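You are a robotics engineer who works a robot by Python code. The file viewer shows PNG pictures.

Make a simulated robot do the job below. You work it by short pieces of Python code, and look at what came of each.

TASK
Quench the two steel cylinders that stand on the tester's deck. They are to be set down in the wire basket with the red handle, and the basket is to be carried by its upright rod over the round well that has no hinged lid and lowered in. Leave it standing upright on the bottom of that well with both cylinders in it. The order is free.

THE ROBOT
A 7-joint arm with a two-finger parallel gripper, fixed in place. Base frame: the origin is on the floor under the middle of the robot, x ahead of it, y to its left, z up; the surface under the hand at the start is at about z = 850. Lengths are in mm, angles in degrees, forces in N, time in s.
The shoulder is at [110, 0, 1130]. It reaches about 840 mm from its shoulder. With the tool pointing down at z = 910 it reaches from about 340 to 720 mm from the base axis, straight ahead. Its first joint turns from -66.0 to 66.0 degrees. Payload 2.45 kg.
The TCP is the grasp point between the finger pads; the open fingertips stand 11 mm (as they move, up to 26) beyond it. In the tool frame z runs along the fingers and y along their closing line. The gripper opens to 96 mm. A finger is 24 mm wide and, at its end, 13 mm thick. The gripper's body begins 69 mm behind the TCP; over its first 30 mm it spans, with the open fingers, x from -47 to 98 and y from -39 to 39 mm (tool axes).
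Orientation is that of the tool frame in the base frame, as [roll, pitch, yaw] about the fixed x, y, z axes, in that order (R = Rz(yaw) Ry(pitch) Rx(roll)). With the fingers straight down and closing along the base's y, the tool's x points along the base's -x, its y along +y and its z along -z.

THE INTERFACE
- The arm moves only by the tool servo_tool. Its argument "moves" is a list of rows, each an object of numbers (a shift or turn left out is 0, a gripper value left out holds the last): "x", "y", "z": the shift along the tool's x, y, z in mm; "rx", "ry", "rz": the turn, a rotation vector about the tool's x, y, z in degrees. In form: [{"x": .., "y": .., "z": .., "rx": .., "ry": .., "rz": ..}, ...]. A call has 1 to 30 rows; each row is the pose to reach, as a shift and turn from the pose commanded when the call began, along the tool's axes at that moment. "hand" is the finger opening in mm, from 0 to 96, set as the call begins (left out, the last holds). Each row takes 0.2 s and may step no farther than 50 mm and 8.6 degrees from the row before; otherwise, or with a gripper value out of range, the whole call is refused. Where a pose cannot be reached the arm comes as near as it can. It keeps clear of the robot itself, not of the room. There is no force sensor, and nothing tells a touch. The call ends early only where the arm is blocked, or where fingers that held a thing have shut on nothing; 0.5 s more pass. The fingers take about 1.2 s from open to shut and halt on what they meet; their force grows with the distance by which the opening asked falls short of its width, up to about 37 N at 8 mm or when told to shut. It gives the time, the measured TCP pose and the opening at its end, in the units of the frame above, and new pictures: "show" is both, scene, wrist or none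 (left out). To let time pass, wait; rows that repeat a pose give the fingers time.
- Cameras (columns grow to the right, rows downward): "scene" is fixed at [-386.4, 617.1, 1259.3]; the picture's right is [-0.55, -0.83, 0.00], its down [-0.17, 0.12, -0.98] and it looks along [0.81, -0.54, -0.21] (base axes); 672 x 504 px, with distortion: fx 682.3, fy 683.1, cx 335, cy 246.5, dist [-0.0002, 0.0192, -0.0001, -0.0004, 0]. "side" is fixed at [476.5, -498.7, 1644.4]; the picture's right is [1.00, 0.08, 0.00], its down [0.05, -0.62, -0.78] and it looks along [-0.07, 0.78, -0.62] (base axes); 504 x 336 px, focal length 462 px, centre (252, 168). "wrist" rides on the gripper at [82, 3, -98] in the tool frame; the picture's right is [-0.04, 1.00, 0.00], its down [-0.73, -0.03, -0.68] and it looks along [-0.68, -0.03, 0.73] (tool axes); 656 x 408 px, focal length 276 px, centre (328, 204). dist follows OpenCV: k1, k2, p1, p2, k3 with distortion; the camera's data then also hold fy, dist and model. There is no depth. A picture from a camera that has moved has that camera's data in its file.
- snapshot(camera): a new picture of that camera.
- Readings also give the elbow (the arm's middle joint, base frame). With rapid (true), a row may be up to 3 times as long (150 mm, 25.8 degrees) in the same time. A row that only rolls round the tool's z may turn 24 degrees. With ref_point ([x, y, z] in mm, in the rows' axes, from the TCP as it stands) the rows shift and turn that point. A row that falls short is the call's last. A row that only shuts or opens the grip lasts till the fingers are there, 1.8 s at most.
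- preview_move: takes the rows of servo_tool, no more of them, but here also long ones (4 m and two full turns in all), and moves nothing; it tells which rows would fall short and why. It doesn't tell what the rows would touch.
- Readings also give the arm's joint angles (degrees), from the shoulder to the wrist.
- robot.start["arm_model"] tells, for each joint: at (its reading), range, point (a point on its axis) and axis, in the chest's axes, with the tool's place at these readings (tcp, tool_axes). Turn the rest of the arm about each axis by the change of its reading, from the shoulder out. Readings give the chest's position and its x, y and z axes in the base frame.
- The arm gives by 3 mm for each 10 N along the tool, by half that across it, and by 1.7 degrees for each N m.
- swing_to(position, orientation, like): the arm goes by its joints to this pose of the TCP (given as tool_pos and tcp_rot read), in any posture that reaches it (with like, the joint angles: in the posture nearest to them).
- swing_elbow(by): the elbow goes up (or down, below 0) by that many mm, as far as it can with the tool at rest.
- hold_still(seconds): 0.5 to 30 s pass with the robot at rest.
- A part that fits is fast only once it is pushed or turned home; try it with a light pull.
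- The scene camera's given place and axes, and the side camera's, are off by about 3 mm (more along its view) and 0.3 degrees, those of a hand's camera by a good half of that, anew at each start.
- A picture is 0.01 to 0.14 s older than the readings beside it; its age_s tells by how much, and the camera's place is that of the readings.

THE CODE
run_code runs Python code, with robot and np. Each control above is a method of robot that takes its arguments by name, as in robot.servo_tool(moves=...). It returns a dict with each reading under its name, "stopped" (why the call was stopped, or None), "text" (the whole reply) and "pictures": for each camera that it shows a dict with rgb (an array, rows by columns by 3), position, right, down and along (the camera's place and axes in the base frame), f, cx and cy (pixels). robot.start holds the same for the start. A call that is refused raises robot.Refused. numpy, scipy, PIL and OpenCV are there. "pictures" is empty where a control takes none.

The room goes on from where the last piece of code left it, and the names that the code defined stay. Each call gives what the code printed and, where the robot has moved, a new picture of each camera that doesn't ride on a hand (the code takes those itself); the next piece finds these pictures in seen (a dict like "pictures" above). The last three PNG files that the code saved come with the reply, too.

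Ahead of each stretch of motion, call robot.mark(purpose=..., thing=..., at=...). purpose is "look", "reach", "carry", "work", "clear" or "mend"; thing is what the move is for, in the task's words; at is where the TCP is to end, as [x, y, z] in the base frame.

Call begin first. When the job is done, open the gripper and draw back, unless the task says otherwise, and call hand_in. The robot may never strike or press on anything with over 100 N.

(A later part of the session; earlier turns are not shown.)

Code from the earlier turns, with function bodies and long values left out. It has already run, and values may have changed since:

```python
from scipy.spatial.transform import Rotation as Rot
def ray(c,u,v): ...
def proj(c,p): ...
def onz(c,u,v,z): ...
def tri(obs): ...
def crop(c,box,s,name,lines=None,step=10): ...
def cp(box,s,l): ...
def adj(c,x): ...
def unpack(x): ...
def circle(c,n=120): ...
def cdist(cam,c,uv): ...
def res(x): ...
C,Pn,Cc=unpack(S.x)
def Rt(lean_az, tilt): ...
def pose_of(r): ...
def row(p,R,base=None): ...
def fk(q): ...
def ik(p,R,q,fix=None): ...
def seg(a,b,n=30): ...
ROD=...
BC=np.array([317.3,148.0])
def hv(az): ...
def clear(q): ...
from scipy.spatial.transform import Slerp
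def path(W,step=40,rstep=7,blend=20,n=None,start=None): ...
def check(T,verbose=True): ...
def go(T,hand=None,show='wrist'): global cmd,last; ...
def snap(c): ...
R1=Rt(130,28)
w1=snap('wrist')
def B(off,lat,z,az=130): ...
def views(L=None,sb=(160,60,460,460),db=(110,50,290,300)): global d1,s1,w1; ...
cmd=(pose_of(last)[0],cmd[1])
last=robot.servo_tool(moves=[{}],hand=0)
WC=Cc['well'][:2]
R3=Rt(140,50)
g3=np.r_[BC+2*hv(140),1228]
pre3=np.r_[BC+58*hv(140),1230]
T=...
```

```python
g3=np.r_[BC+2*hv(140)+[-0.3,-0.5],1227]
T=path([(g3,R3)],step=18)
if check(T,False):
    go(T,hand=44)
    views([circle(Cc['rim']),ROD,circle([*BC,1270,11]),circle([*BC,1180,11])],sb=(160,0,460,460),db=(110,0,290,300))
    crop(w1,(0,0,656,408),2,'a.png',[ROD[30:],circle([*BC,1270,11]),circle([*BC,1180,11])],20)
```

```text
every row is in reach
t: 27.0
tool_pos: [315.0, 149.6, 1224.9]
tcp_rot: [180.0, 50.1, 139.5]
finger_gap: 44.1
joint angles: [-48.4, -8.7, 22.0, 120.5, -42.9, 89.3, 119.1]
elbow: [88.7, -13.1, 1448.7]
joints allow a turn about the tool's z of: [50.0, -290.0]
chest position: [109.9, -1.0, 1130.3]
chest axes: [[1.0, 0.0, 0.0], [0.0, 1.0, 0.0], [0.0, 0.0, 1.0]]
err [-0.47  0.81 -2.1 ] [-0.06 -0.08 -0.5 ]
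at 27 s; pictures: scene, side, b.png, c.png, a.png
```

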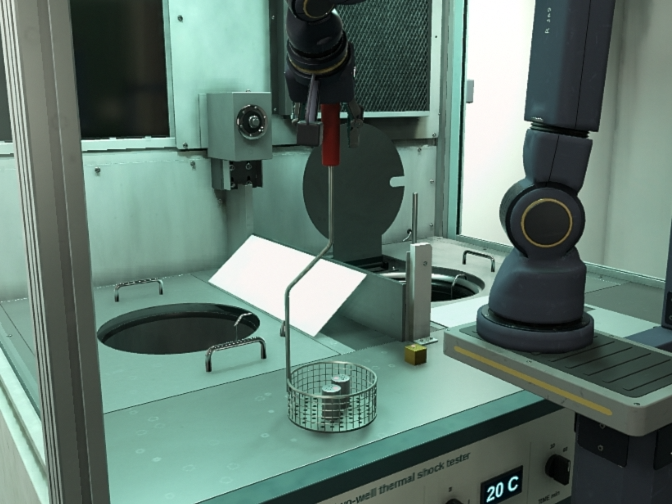

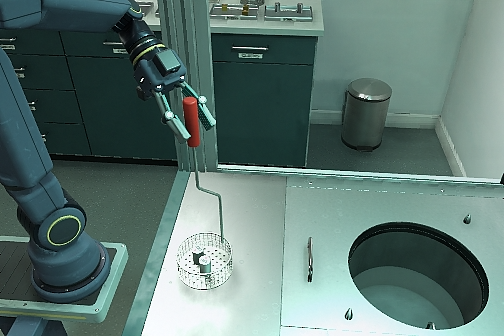

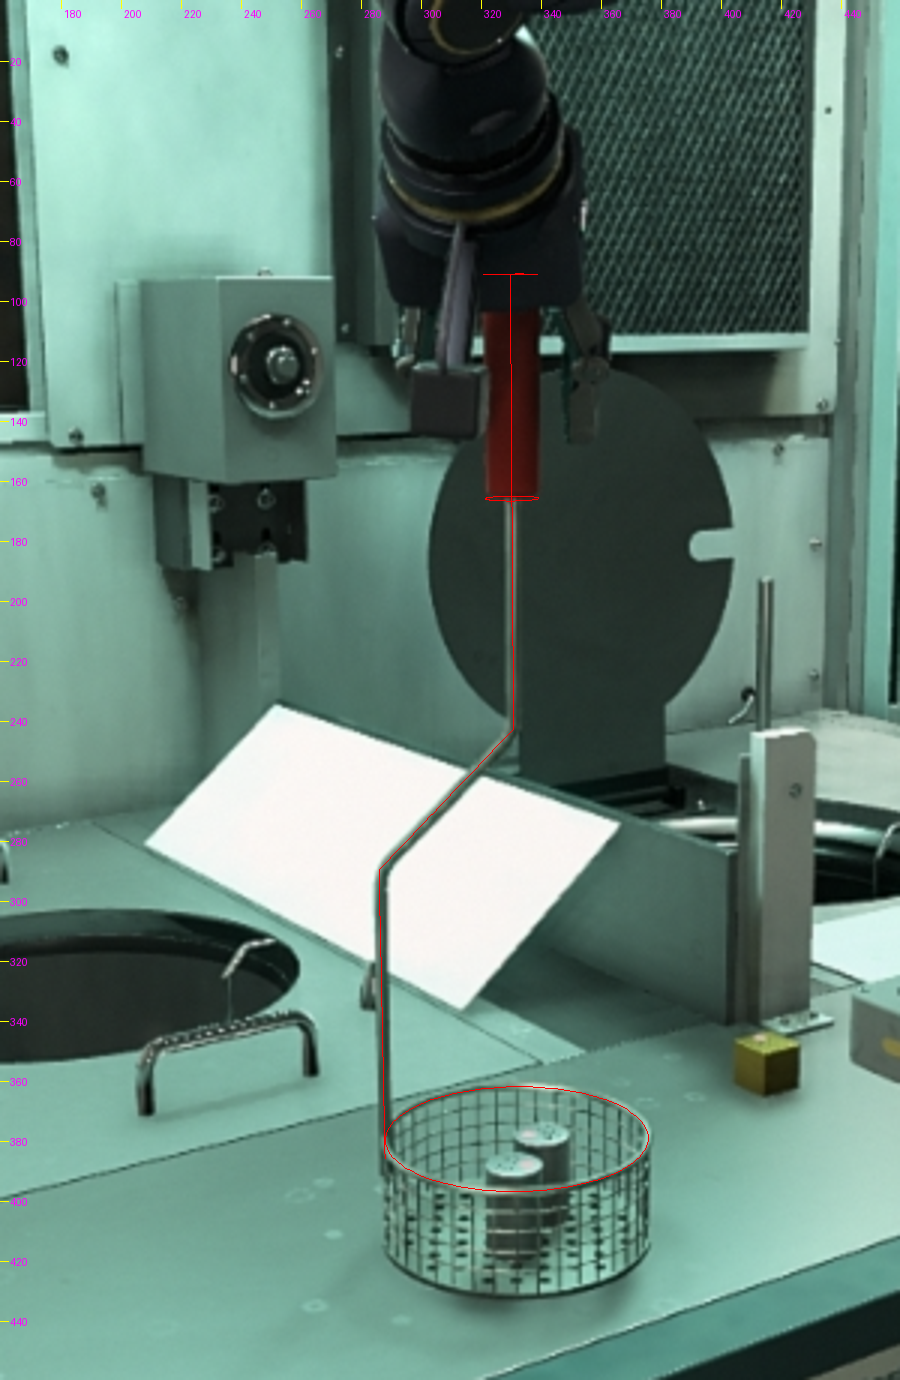

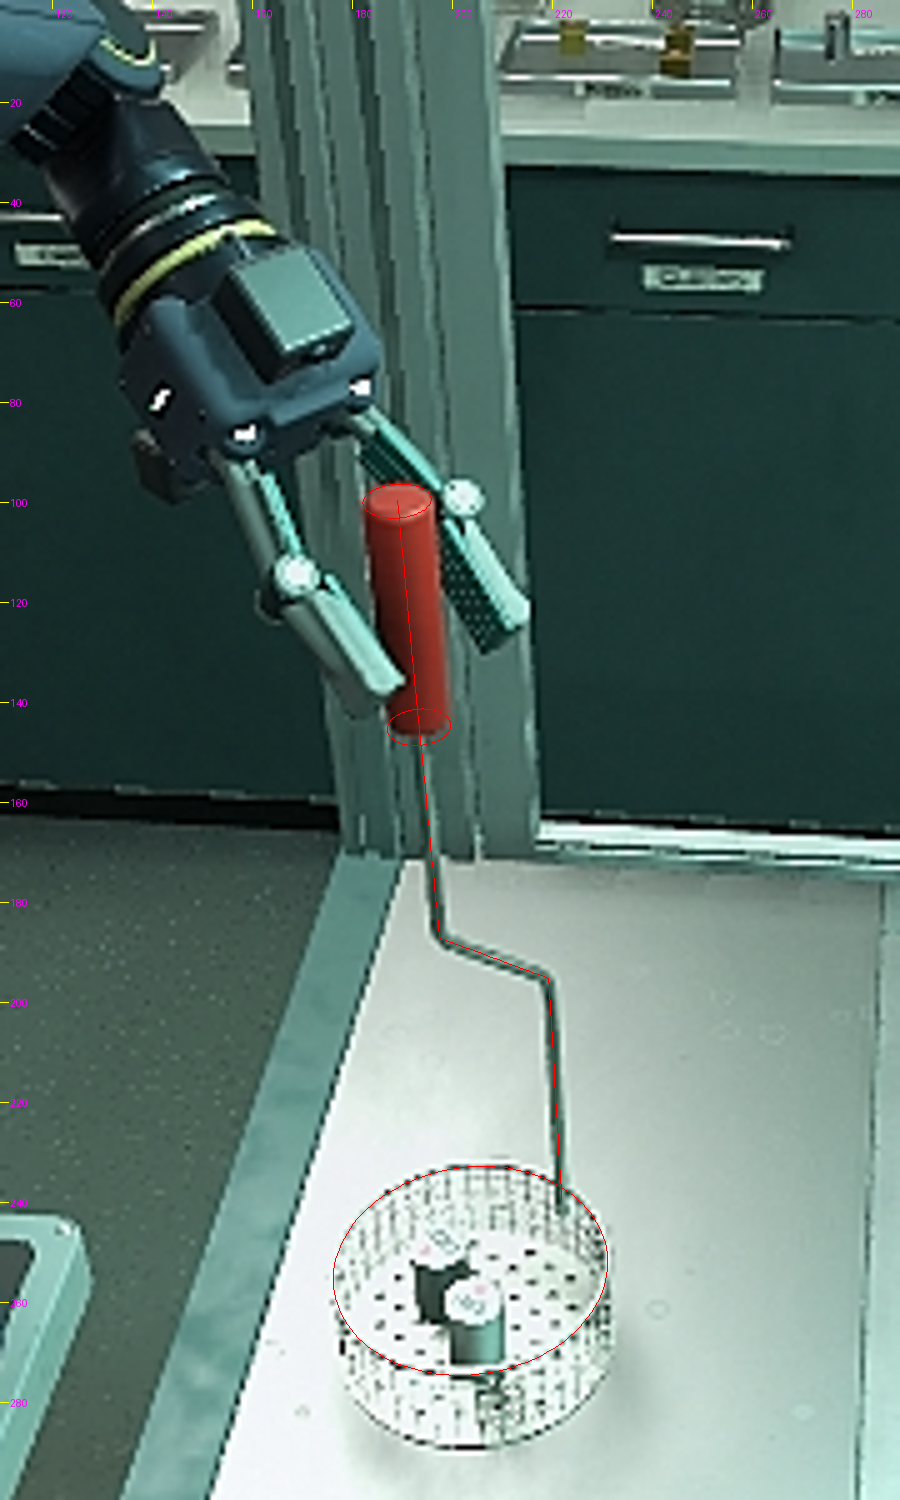

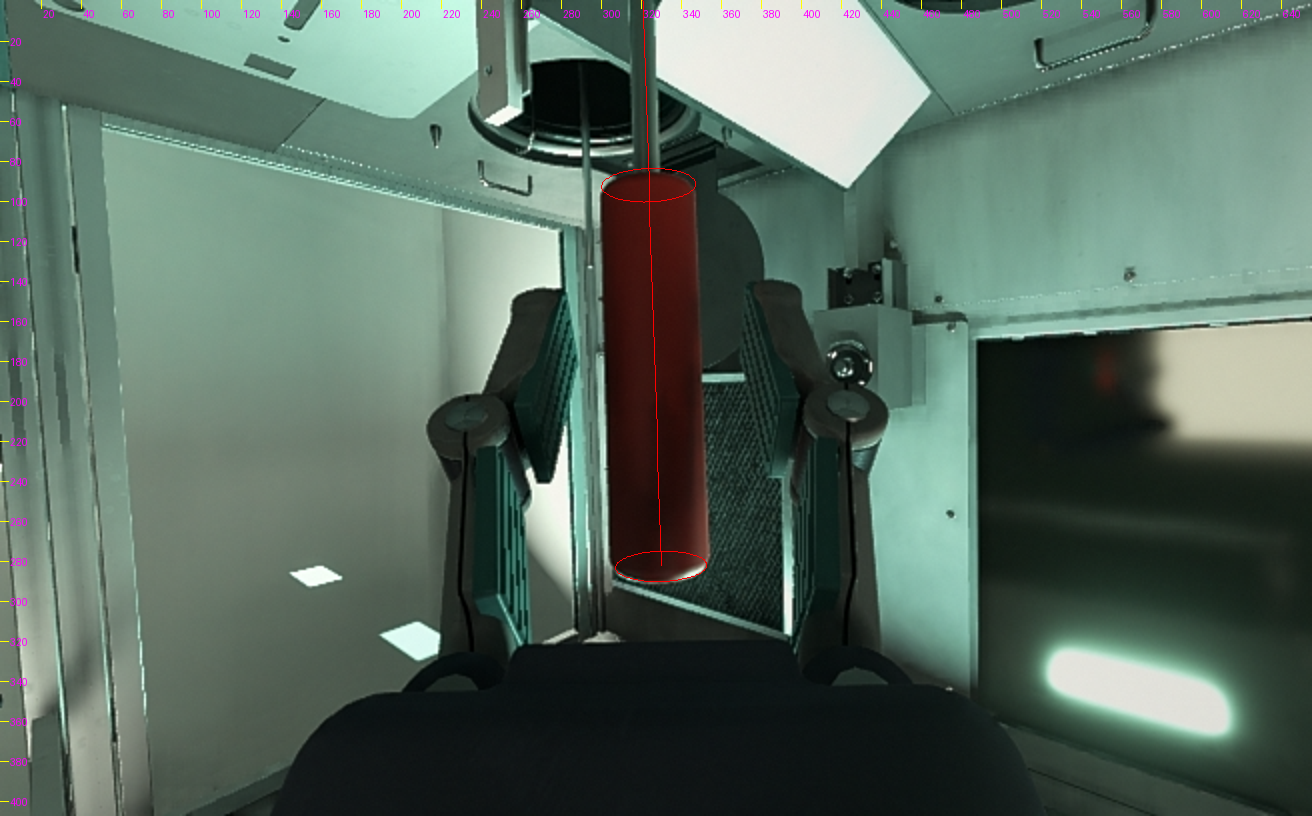

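```python
R4=Rt(190,50); WT=np.array([766.,180.])
W=[(np.r_[g3[:2],1297],R3),([540,165,1297],Rt(167,50)),(np.r_[WT,1275],R4),(np.r_[WT,1130],R4),(np.r_[WT,980],R4)]
t=robot.preview_move(moves=[row(p,R,cmd) for p,R in W])['text'];print(t)
if t.startswith('every'):
    last=robot.servo_tool(moves=[{}],hand=0);print(last['tool_pos'],last['tcp_rot'],last['finger_gap'])
    G3=pose_of(last); wg=snap('wrist')
    if 18<last['finger_gap']<24:
        robot.mark(purpose='carry',thing='wire basket by its upright rod to the well without a lid',at=[766,180,994])
        T=path([(np.r_[g3[:2],1262],R3),(np.r_[g3[:2]+[15,1],1297],Rt(142,50))],step=16,blend=15)
        go(T)
        def held(L):
            p,R=pose_of(last); return [((np.array(l)-G3[0])@G3[1])@R.T+p for l in L]
        BK=[circle(Cc['rim']),circle(Cc['bot']),ROD,circle([*BC,1270,11]),circle([*BC,1180,11])]
        views(held(BK),sb=(160,0,460,460),db=(110,0,290,300))
        crop(w1,(0,0,656,408),2,'a.png',held(BK[3:]),20)
```

```text
every row is in reach
[314.8, 149.5, 1225.0] [179.8, 50.1, 139.5] 21.9
t: 30.1
tool_pos: [329.3, 151.5, 1295.9]
tcp_rot: [-179.8, 49.4, 142.1]
finger_gap: 21.9
joint angles: [-46.7, -11.1, 19.8, 108.5, -44.1, 95.0, 105.0]
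elbow: [76.2, -21.0, 1451.7]
joints allow a turn about the tool's z of: [70.0, -280.0]
chest position: [110.0, -1.0, 1130.3]
chest axes: [[1.0, 0.0, -0.0001], [0.0, 1.0, 0.0], [0.0001, 0.0, 1.0]]
err [-1.17  1.71 -1.1 ] [ 0.27  0.55 -0.05]
at 30 s; pictures: scene, side, b.png, c.png, a.png
```

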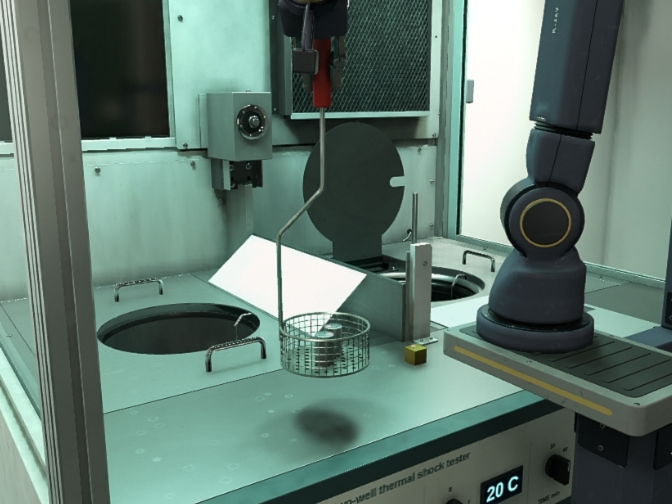

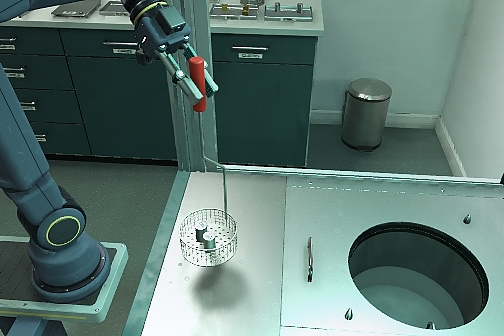

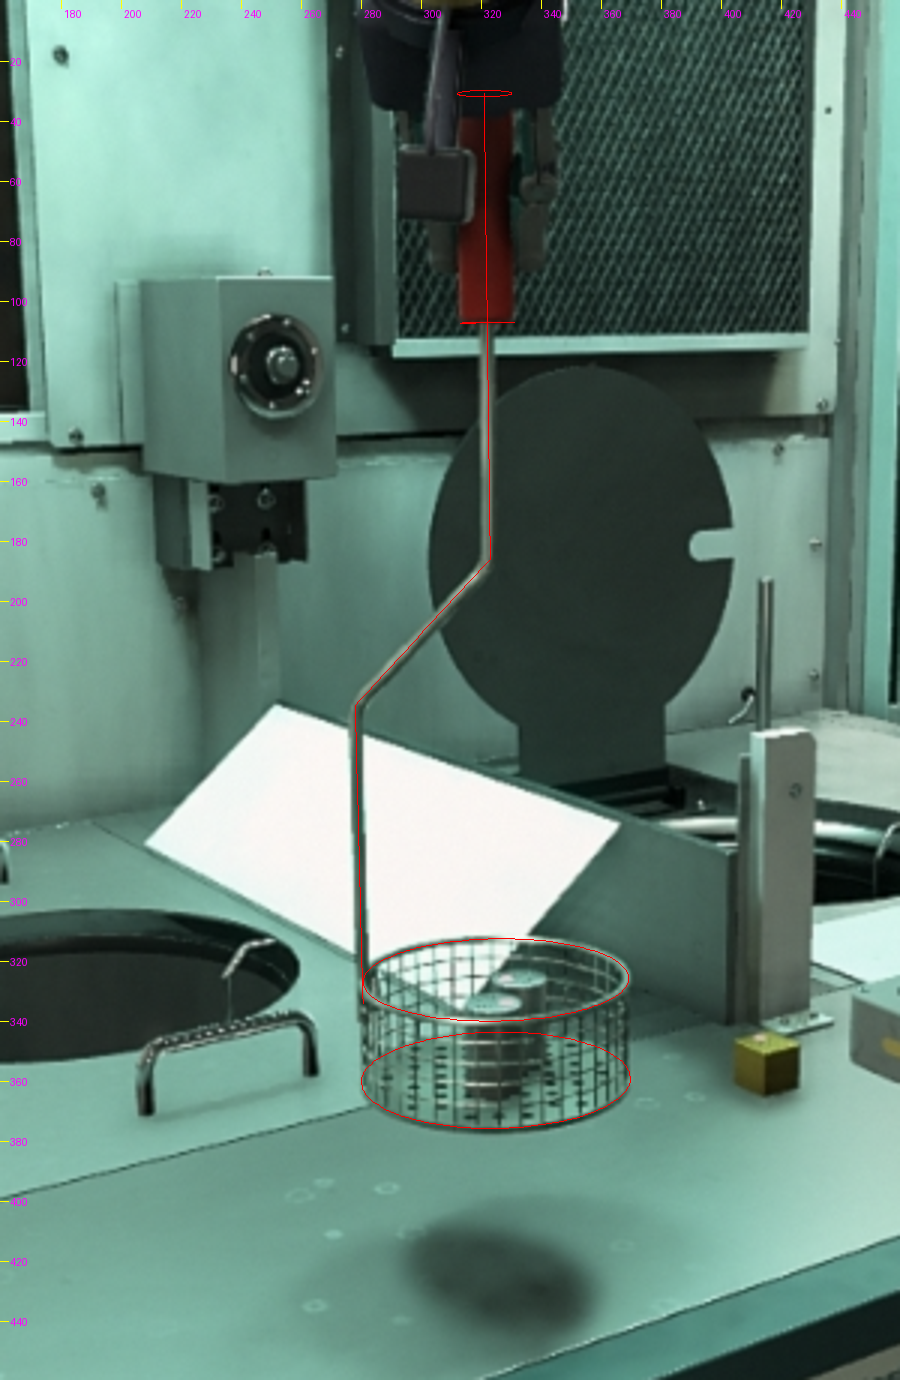

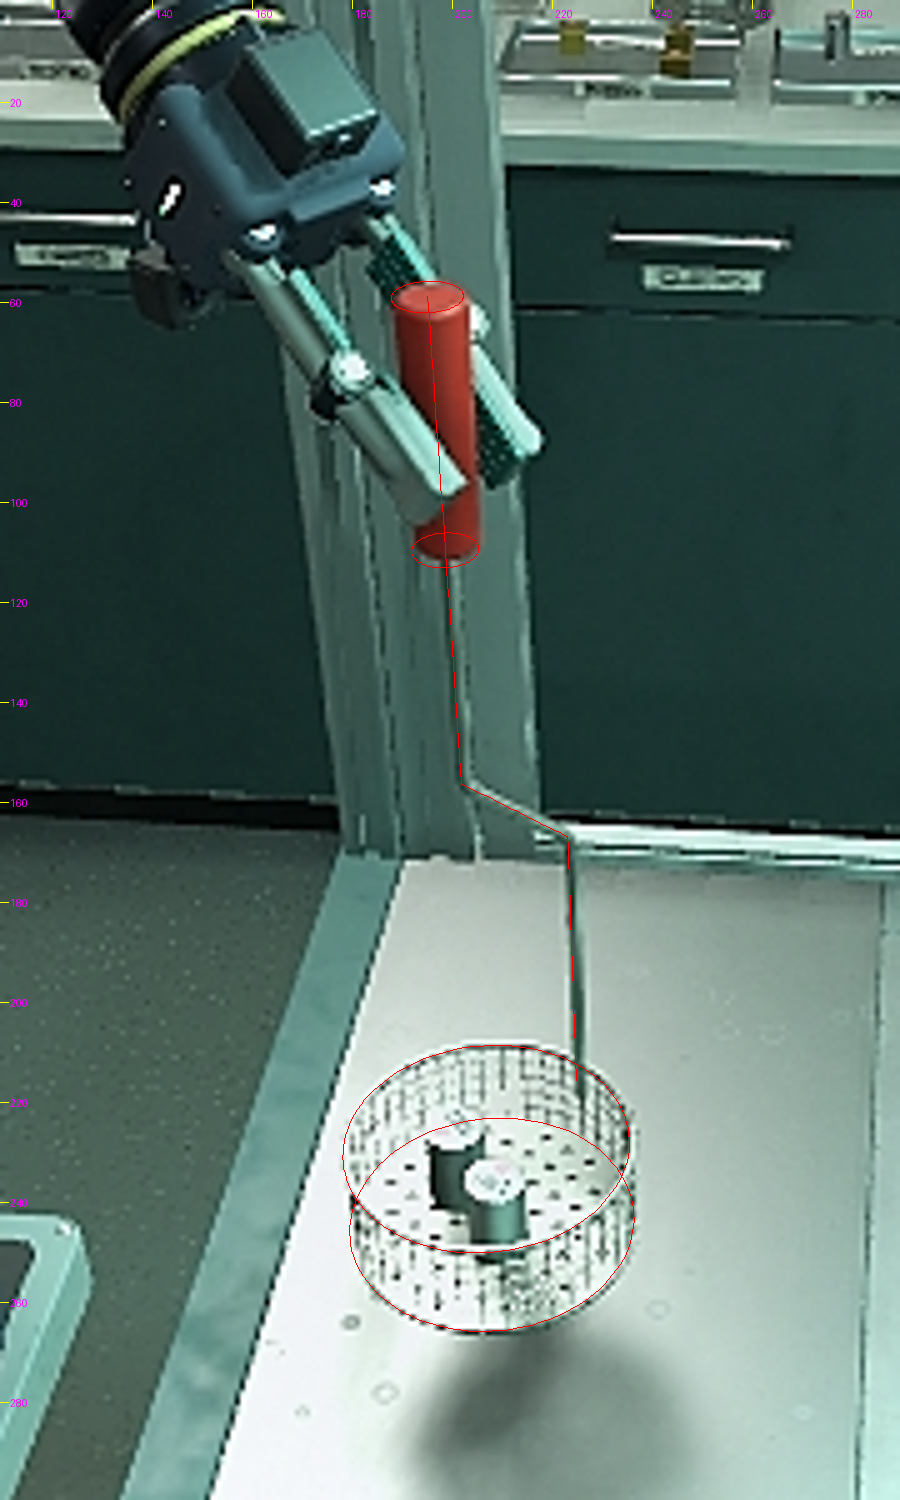

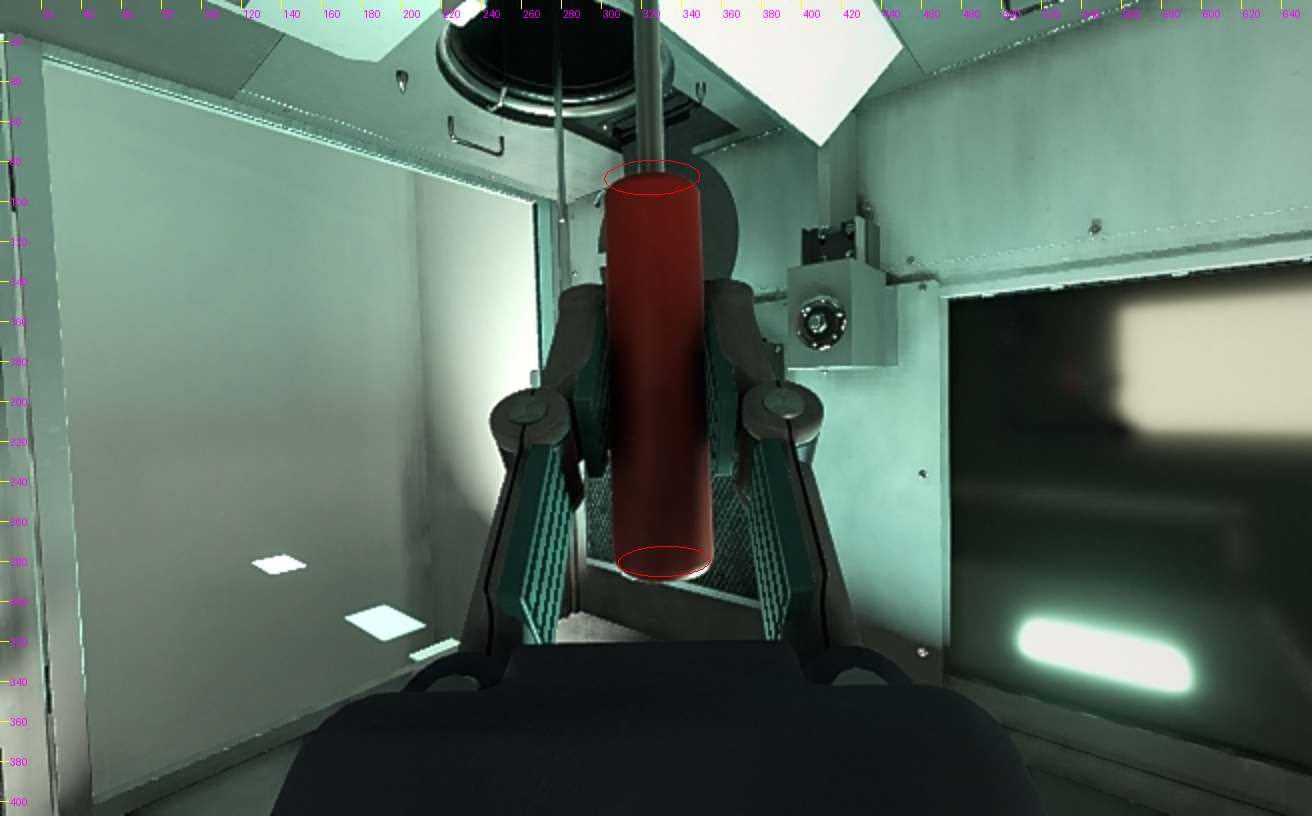

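```python
def path2(W,n,blend=30,ramp=5):
    W=[cmd]+[(np.array(p,float),R) for p,R in W]
    Ps=np.array([w[0] for w in W]);Rs=Rot.from_matrix([w[1] for w in W])
    s=np.r_[0,np.cumsum(np.linalg.norm(np.diff(Ps,axis=0),axis=1))];L=s[-1];sl=Slerp(s,Rs)
    i=np.arange(n)+.5; w=np.minimum(1,np.minimum(i+.3,n-i+.3)/ramp)
    out=[]
    for u in np.minimum(np.cumsum(w)/w.sum()*L,L):
        b=min(blend,u,L-u);us=np.clip(np.linspace(u-b,u+b,21),0,L)
        out.append((np.array([np.interp(us,s,Ps[:,k]).mean() for k in range(3)]),sl(us).mean().as_matrix()))
    return out
R4=Rt(192,50.6); WT=np.array([768.,180.])
T=path2([([645,172,1297],Rt(180,50.6)),(np.r_[WT,1262],R4)],n=20)
if check(T):
    go(T)
    views(held(BK)+[circle(Cc['well'])],sb=(60,0,400,400),db=(270,0,504,336))
```

```text
[ 335.  150. 1297.] [-46. -11.  19. 109. -45.  94. 104.] 0.0 {'up': 255, 'fore': 225, 'wrist': 111, 'body': 77, 'fing': 27}
[ 345.  151. 1297.] [-46. -11.  18. 109. -46.  92. 103.] 0.0 {'up': 255, 'fore': 221, 'wrist': 108, 'body': 70, 'fing': 26}
[ 361.  152. 1297.] [-45. -10.  17. 108. -47.  89. 100.] 0.0 {'up': 255, 'fore': 213, 'wrist': 104, 'body': 60, 'fing': 29}
[ 383.  153. 1297.] [-44.  -9.  15. 108. -48.  85.  97.] 0.0 {'up': 255, 'fore': 204, 'wrist': 101, 'body': 46, 'fing': 40}
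[ 410.  155. 1297.] [-43.  -8.  12. 107. -49.  79.  92.] 0.0 {'up': 255, 'fore': 194, 'wrist': 104, 'body': 29, 'fing': 58}
[ 438.  157. 1297.] [-42.  -7.   9. 105. -50.  74.  88.] 0.0 {'up': 255, 'fore': 185, 'wrist': 112, 'body': 21, 'fing': 77}
[ 467.  159. 1297.] [-41.  -5.   7. 104. -50.  68.  83.] 0.0 {'up': 255, 'fore': 179, 'wrist': 126, 'body': 28, 'fing': 98}
[ 495.  161. 1297.] [-39.  -3.   4. 101. -49.  62.  78.] 0.0 {'up': 250, 'fore': 176, 'wrist': 143, 'body': 40, 'fing': 122}
[ 523.  163. 1297.] [-37.  -0.   2.  99. -48.  57.  72.] 0.0 {'up': 243, 'fore': 175, 'wrist': 160, 'body': 55, 'fing': 149}
[ 552.  165. 1297.] [-35.   3.   0.  96. -45.  52.  66.] 0.0 {'up': 234, 'fore': 176, 'wrist': 177, 'body': 76, 'fing': 176}
[ 580.  167. 1297.] [-33.   6.  -1.  92. -42.  48.  59.] 0.0 {'up': 225, 'fore': 178, 'wrist': 193, 'body': 102, 'fing': 205}
[ 608.  169. 1297.] [-30.   9.  -2.  88. -37.  44.  51.] 0.0 {'up': 213, 'fore': 181, 'wrist': 209, 'body': 130, 'fing': 234}
[ 637.  171. 1296.] [-27.  13.  -1.  83. -32.  41.  43.] 0.0 {'up': 200, 'fore': 183, 'wrist': 225, 'body': 159, 'fing': 263}
[ 664.  173. 1291.] [-24.  18.  -0.  78. -27.  39.  36.] 0.0 {'up': 185, 'fore': 183, 'wrist': 240, 'body': 187, 'fing': 290}
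[ 692.  175. 1284.] [-20.  22.   2.  73. -23.  38.  29.] 0.0 {'up': 170, 'fore': 178, 'wrist': 257, 'body': 213, 'fing': 316}
[ 718.  177. 1276.] [-17.  27.   4.  67. -20.  38.  23.] 0.0 {'up': 155, 'fore': 167, 'wrist': 275, 'body': 239, 'fing': 341}
[ 739.  178. 1270.] [-14.  31.   7.  62. -17.  38.  18.] 0.0 {'up': 143, 'fore': 157, 'wrist': 291, 'body': 258, 'fing': 360}
[ 754.  179. 1266.] [-13.  34.   8.  57. -16.  39.  15.] 0.0 {'up': 134, 'fore': 149, 'wrist': 303, 'body': 272, 'fing': 374}
[ 764.  180. 1263.] [-12.  37.   9.  54. -15.  40.  13.] 0.0 {'up': 129, 'fore': 143, 'wrist': 311, 'body': 282, 'fing': 383}
[ 768.  180. 1262.] [-12.  38.  10.  52. -15.  41.  12.] 0.0 {'up': 126, 'fore': 140, 'wrist': 315, 'body': 286, 'fing': 387}
every row is in reach
t: 34.6
tool_pos: [766.8, 178.8, 1260.5]
tcp_rot: [180.0, 50.1, -168.3]
finger_gap: 21.9
joint angles: [-10.7, 37.7, 11.9, 52.2, -16.8, 41.3, 12.6]
elbow: [323.2, 46.8, 1369.1]
joints allow a turn about the tool's z of: [180.0, -200.0]
chest position: [110.0, -1.0, 1130.3]
chest axes: [[1.0, 0.0, -0.0001], [0.0, 1.0, 0.0], [0.0001, 0.0, 1.0]]
err [-1.2 -1.2 -1.5] [-0.1   0.49 -0.3 ]
at 35 s; pictures: scene, side, a.png, b.png, c.png
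```

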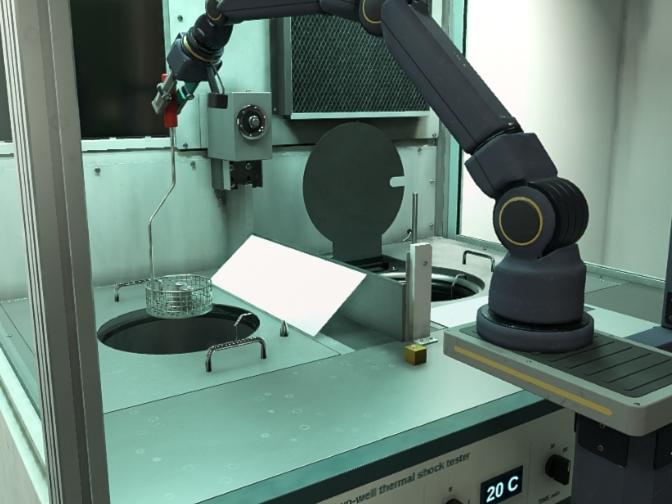

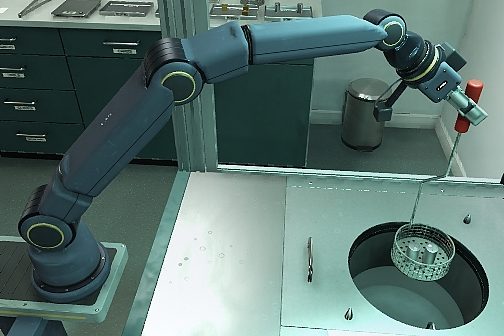

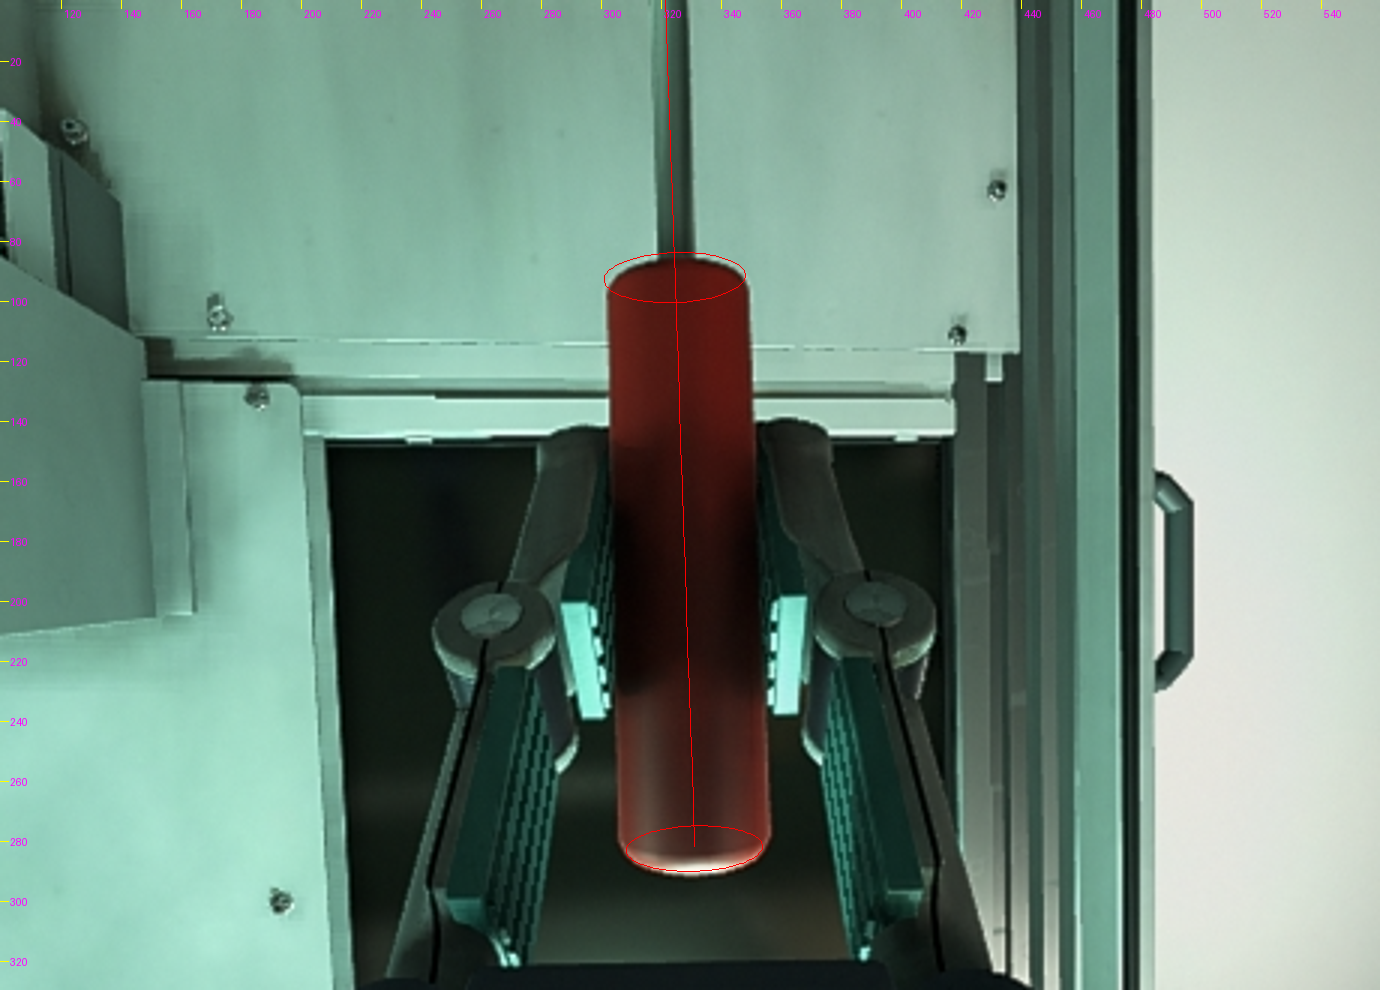

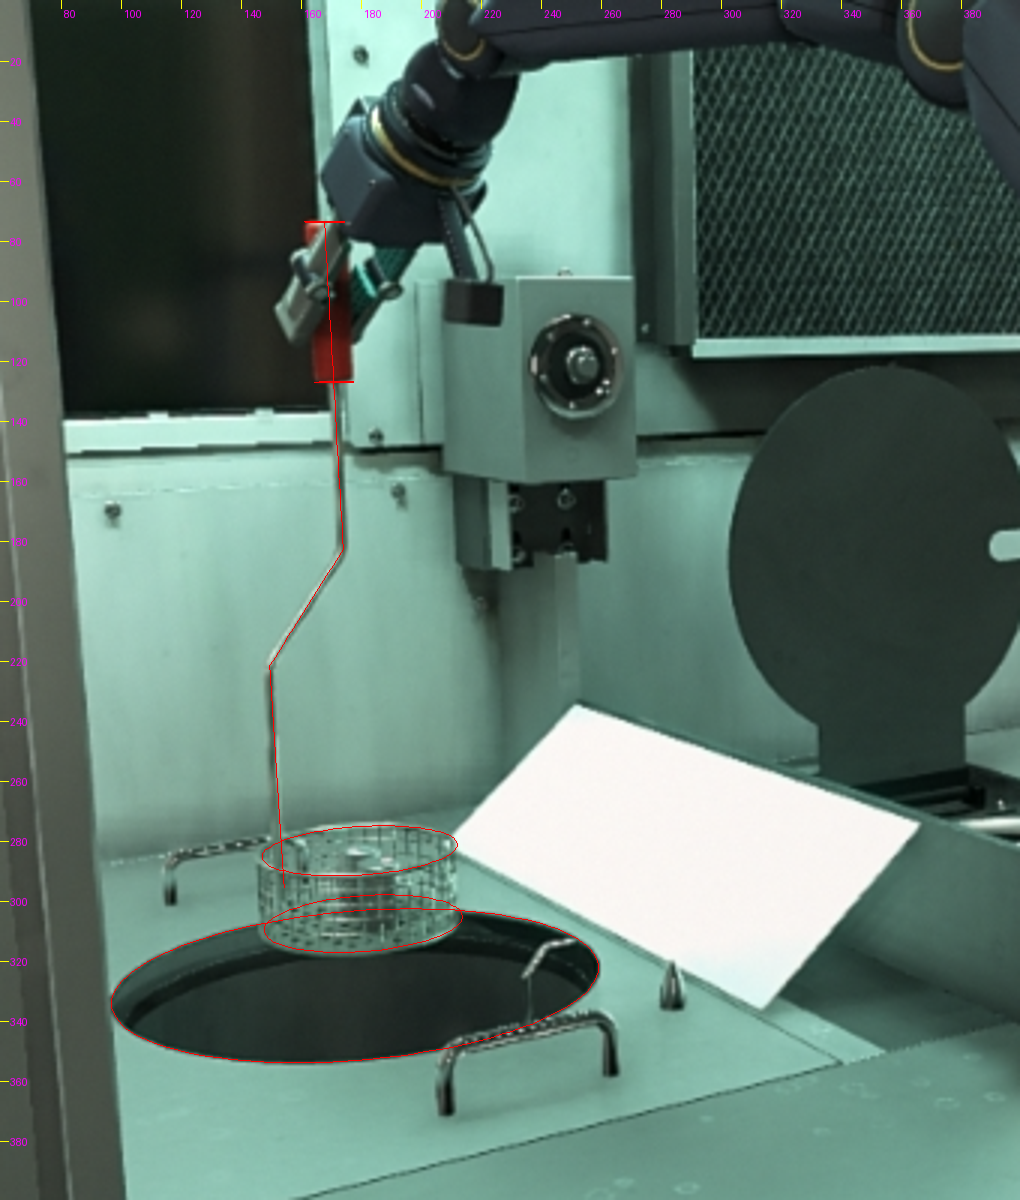

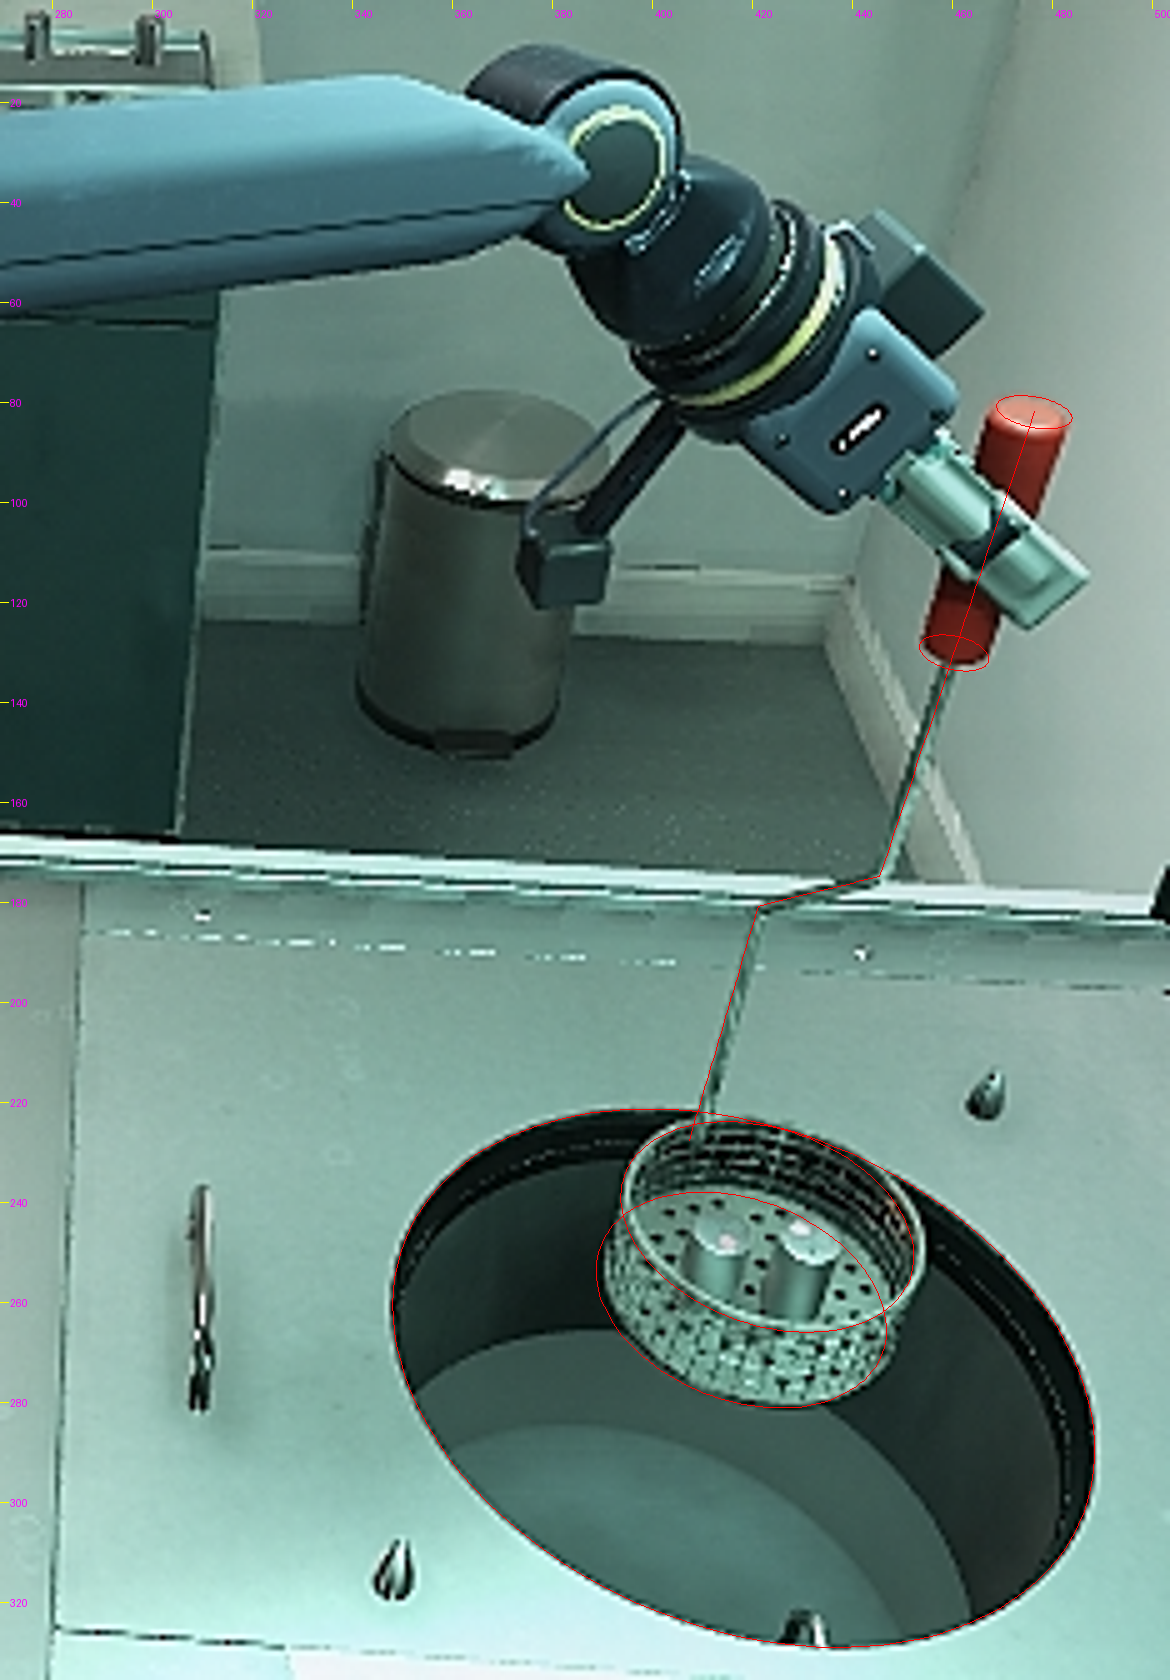

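```python
T=path2([(np.r_[WT+[2,1],1004],R4)],n=15,ramp=4)
if check(T,False):
    go(T)
    FL=circle([*WC,623,138.5])
    views(held(BK)+[FL],sb=(60,100,400,400),db=(300,130,504,336))
```

```text
every row is in reach
t: 38.0
tool_pos: [770.1, 181.5, 1003.5]
tcp_rot: [179.8, 50.5, -168.4]
finger_gap: 21.9
joint angles: [-20.4, 51.7, -6.5, 77.9, -19.3, 0.4, 26.3]
elbow: [362.5, 90.7, 1306.9]
joints allow a turn about the tool's z of: [330.0, -340.0]
chest position: [110.0, -1.0, 1130.3]
chest axes: [[1.0, 0.0, -0.0001], [0.0, 1.0, 0.0], [0.0001, 0.0, 1.0]]
err [ 0.1  0.5 -0.5] [ 0.1   0.12 -0.25]
at 38 s; pictures: scene, side, a.png, b.png, c.png
```

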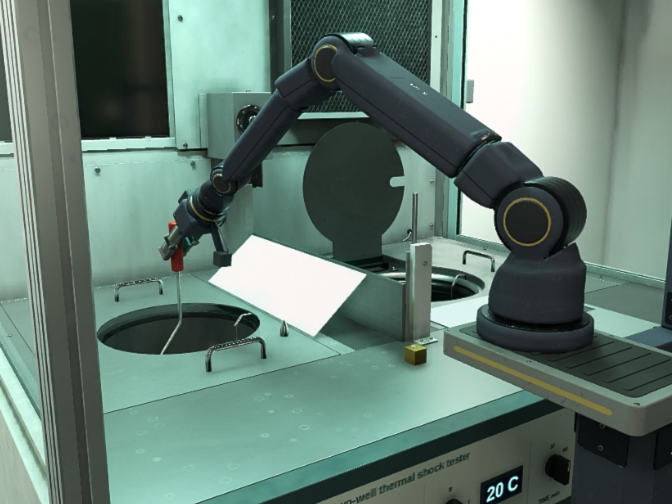

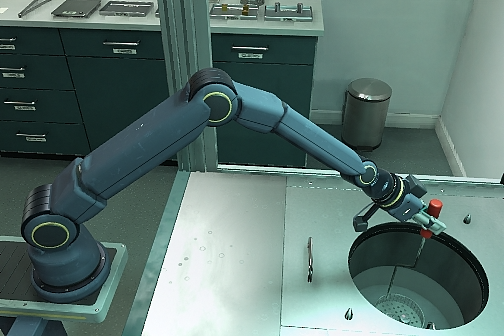

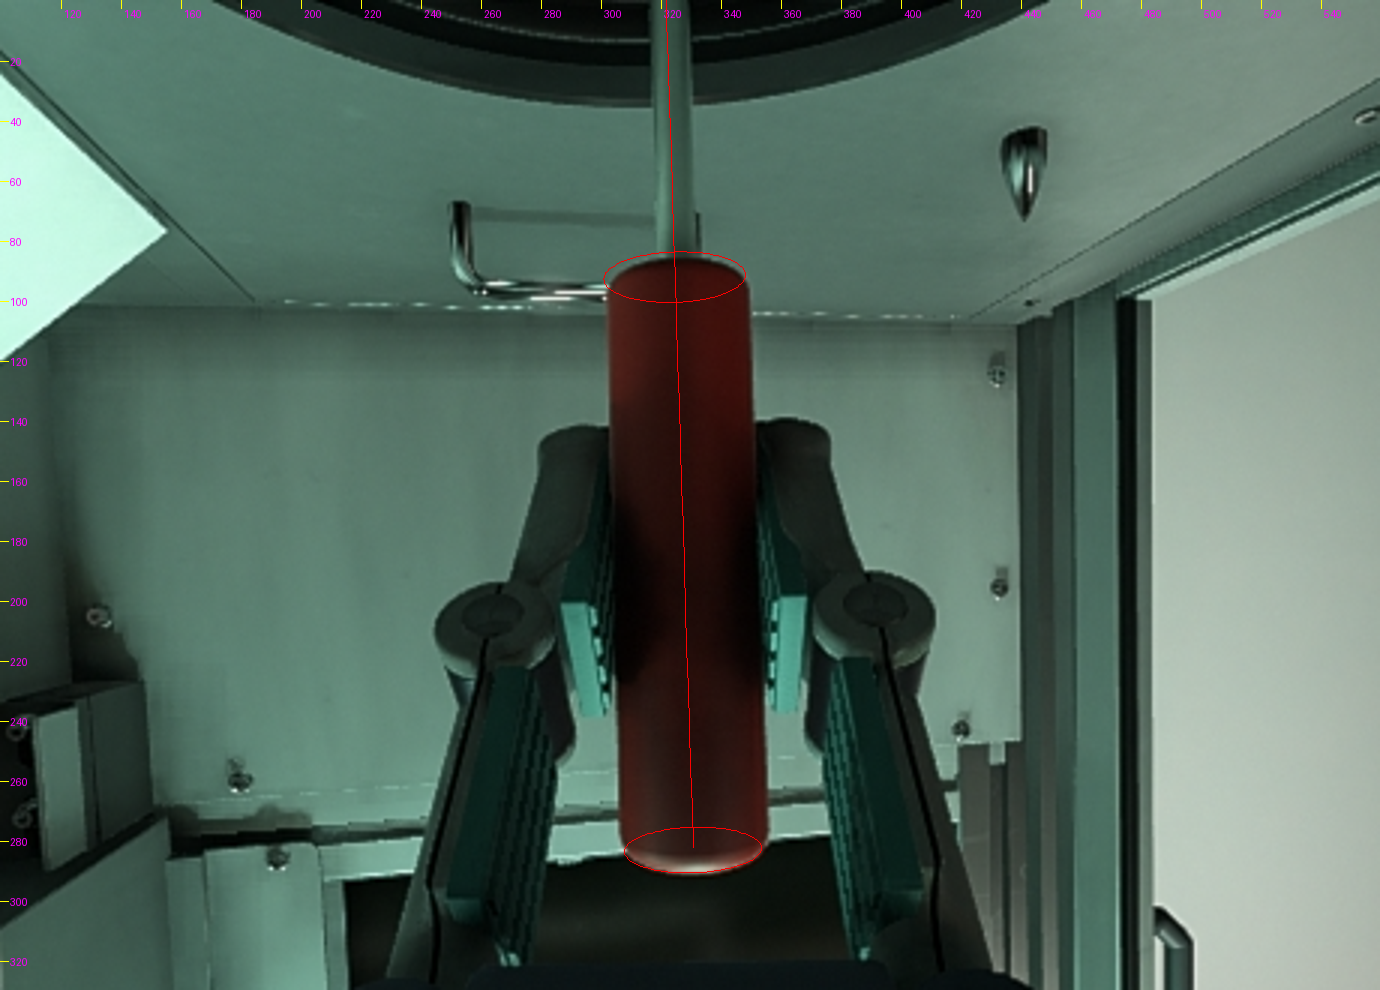

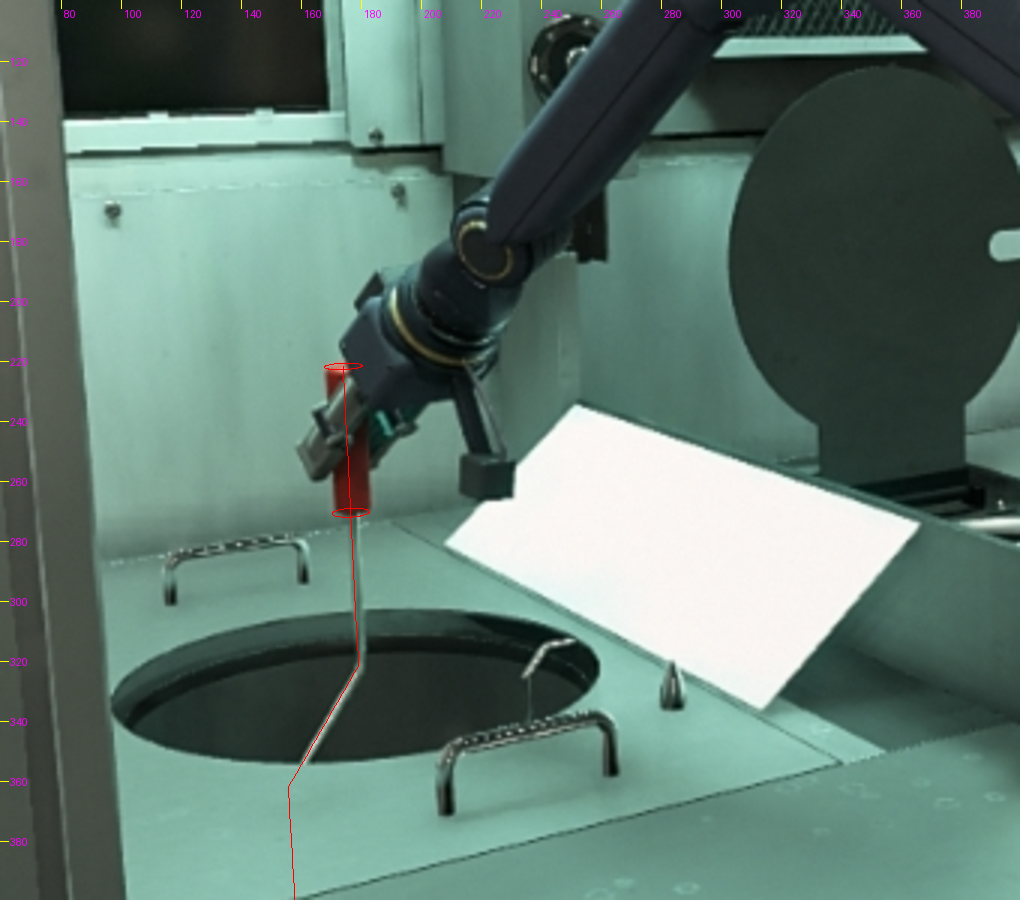

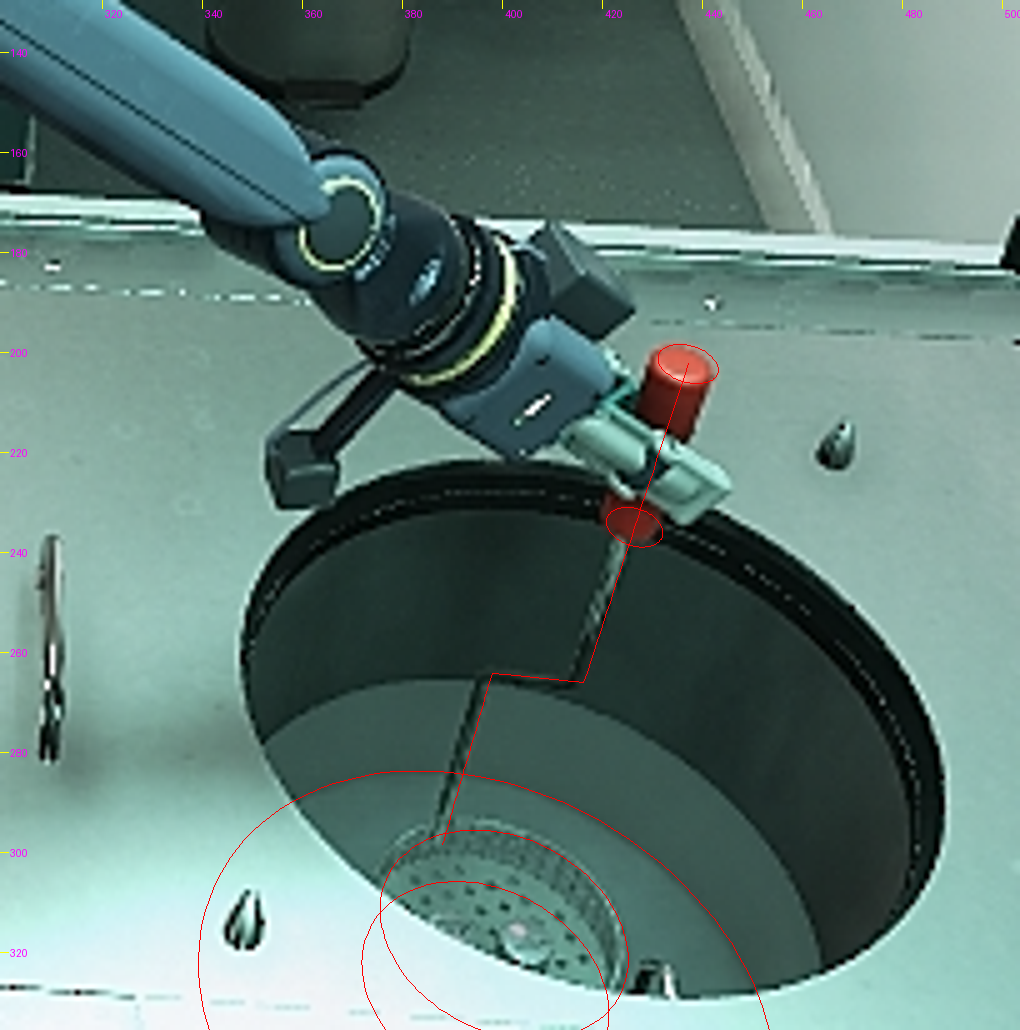

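```python
T=path2([(np.r_[WT+[2,1],992],Rt(192,50.4))],n=4,ramp=1.5)
go(T)
views(held(BK)+[FL],sb=(60,100,400,400),db=(300,130,504,336))
```

```text
t: 39.3
tool_pos: [770.1, 179.9, 991.1]
tcp_rot: [179.8, 50.5, -168.4]
finger_gap: 21.9
joint angles: [-20.9, 53.0, -7.4, 78.0, -18.9, -1.1, 26.5]
elbow: [368.7, 93.4, 1303.0]
joints allow a turn about the tool's z of: [260.0, -330.0]
chest position: [110.0, -1.0, 1130.3]
chest axes: [[1.0, 0.0, -0.0001], [0.0, 1.0, 0.0], [0.0001, 0.0, 1.0]]
err [ 0.1 -1.1 -0.9] [ 0.15 -0.07 -0.25]
at 39 s; pictures: scene, side, a.png, b.png, c.png
```

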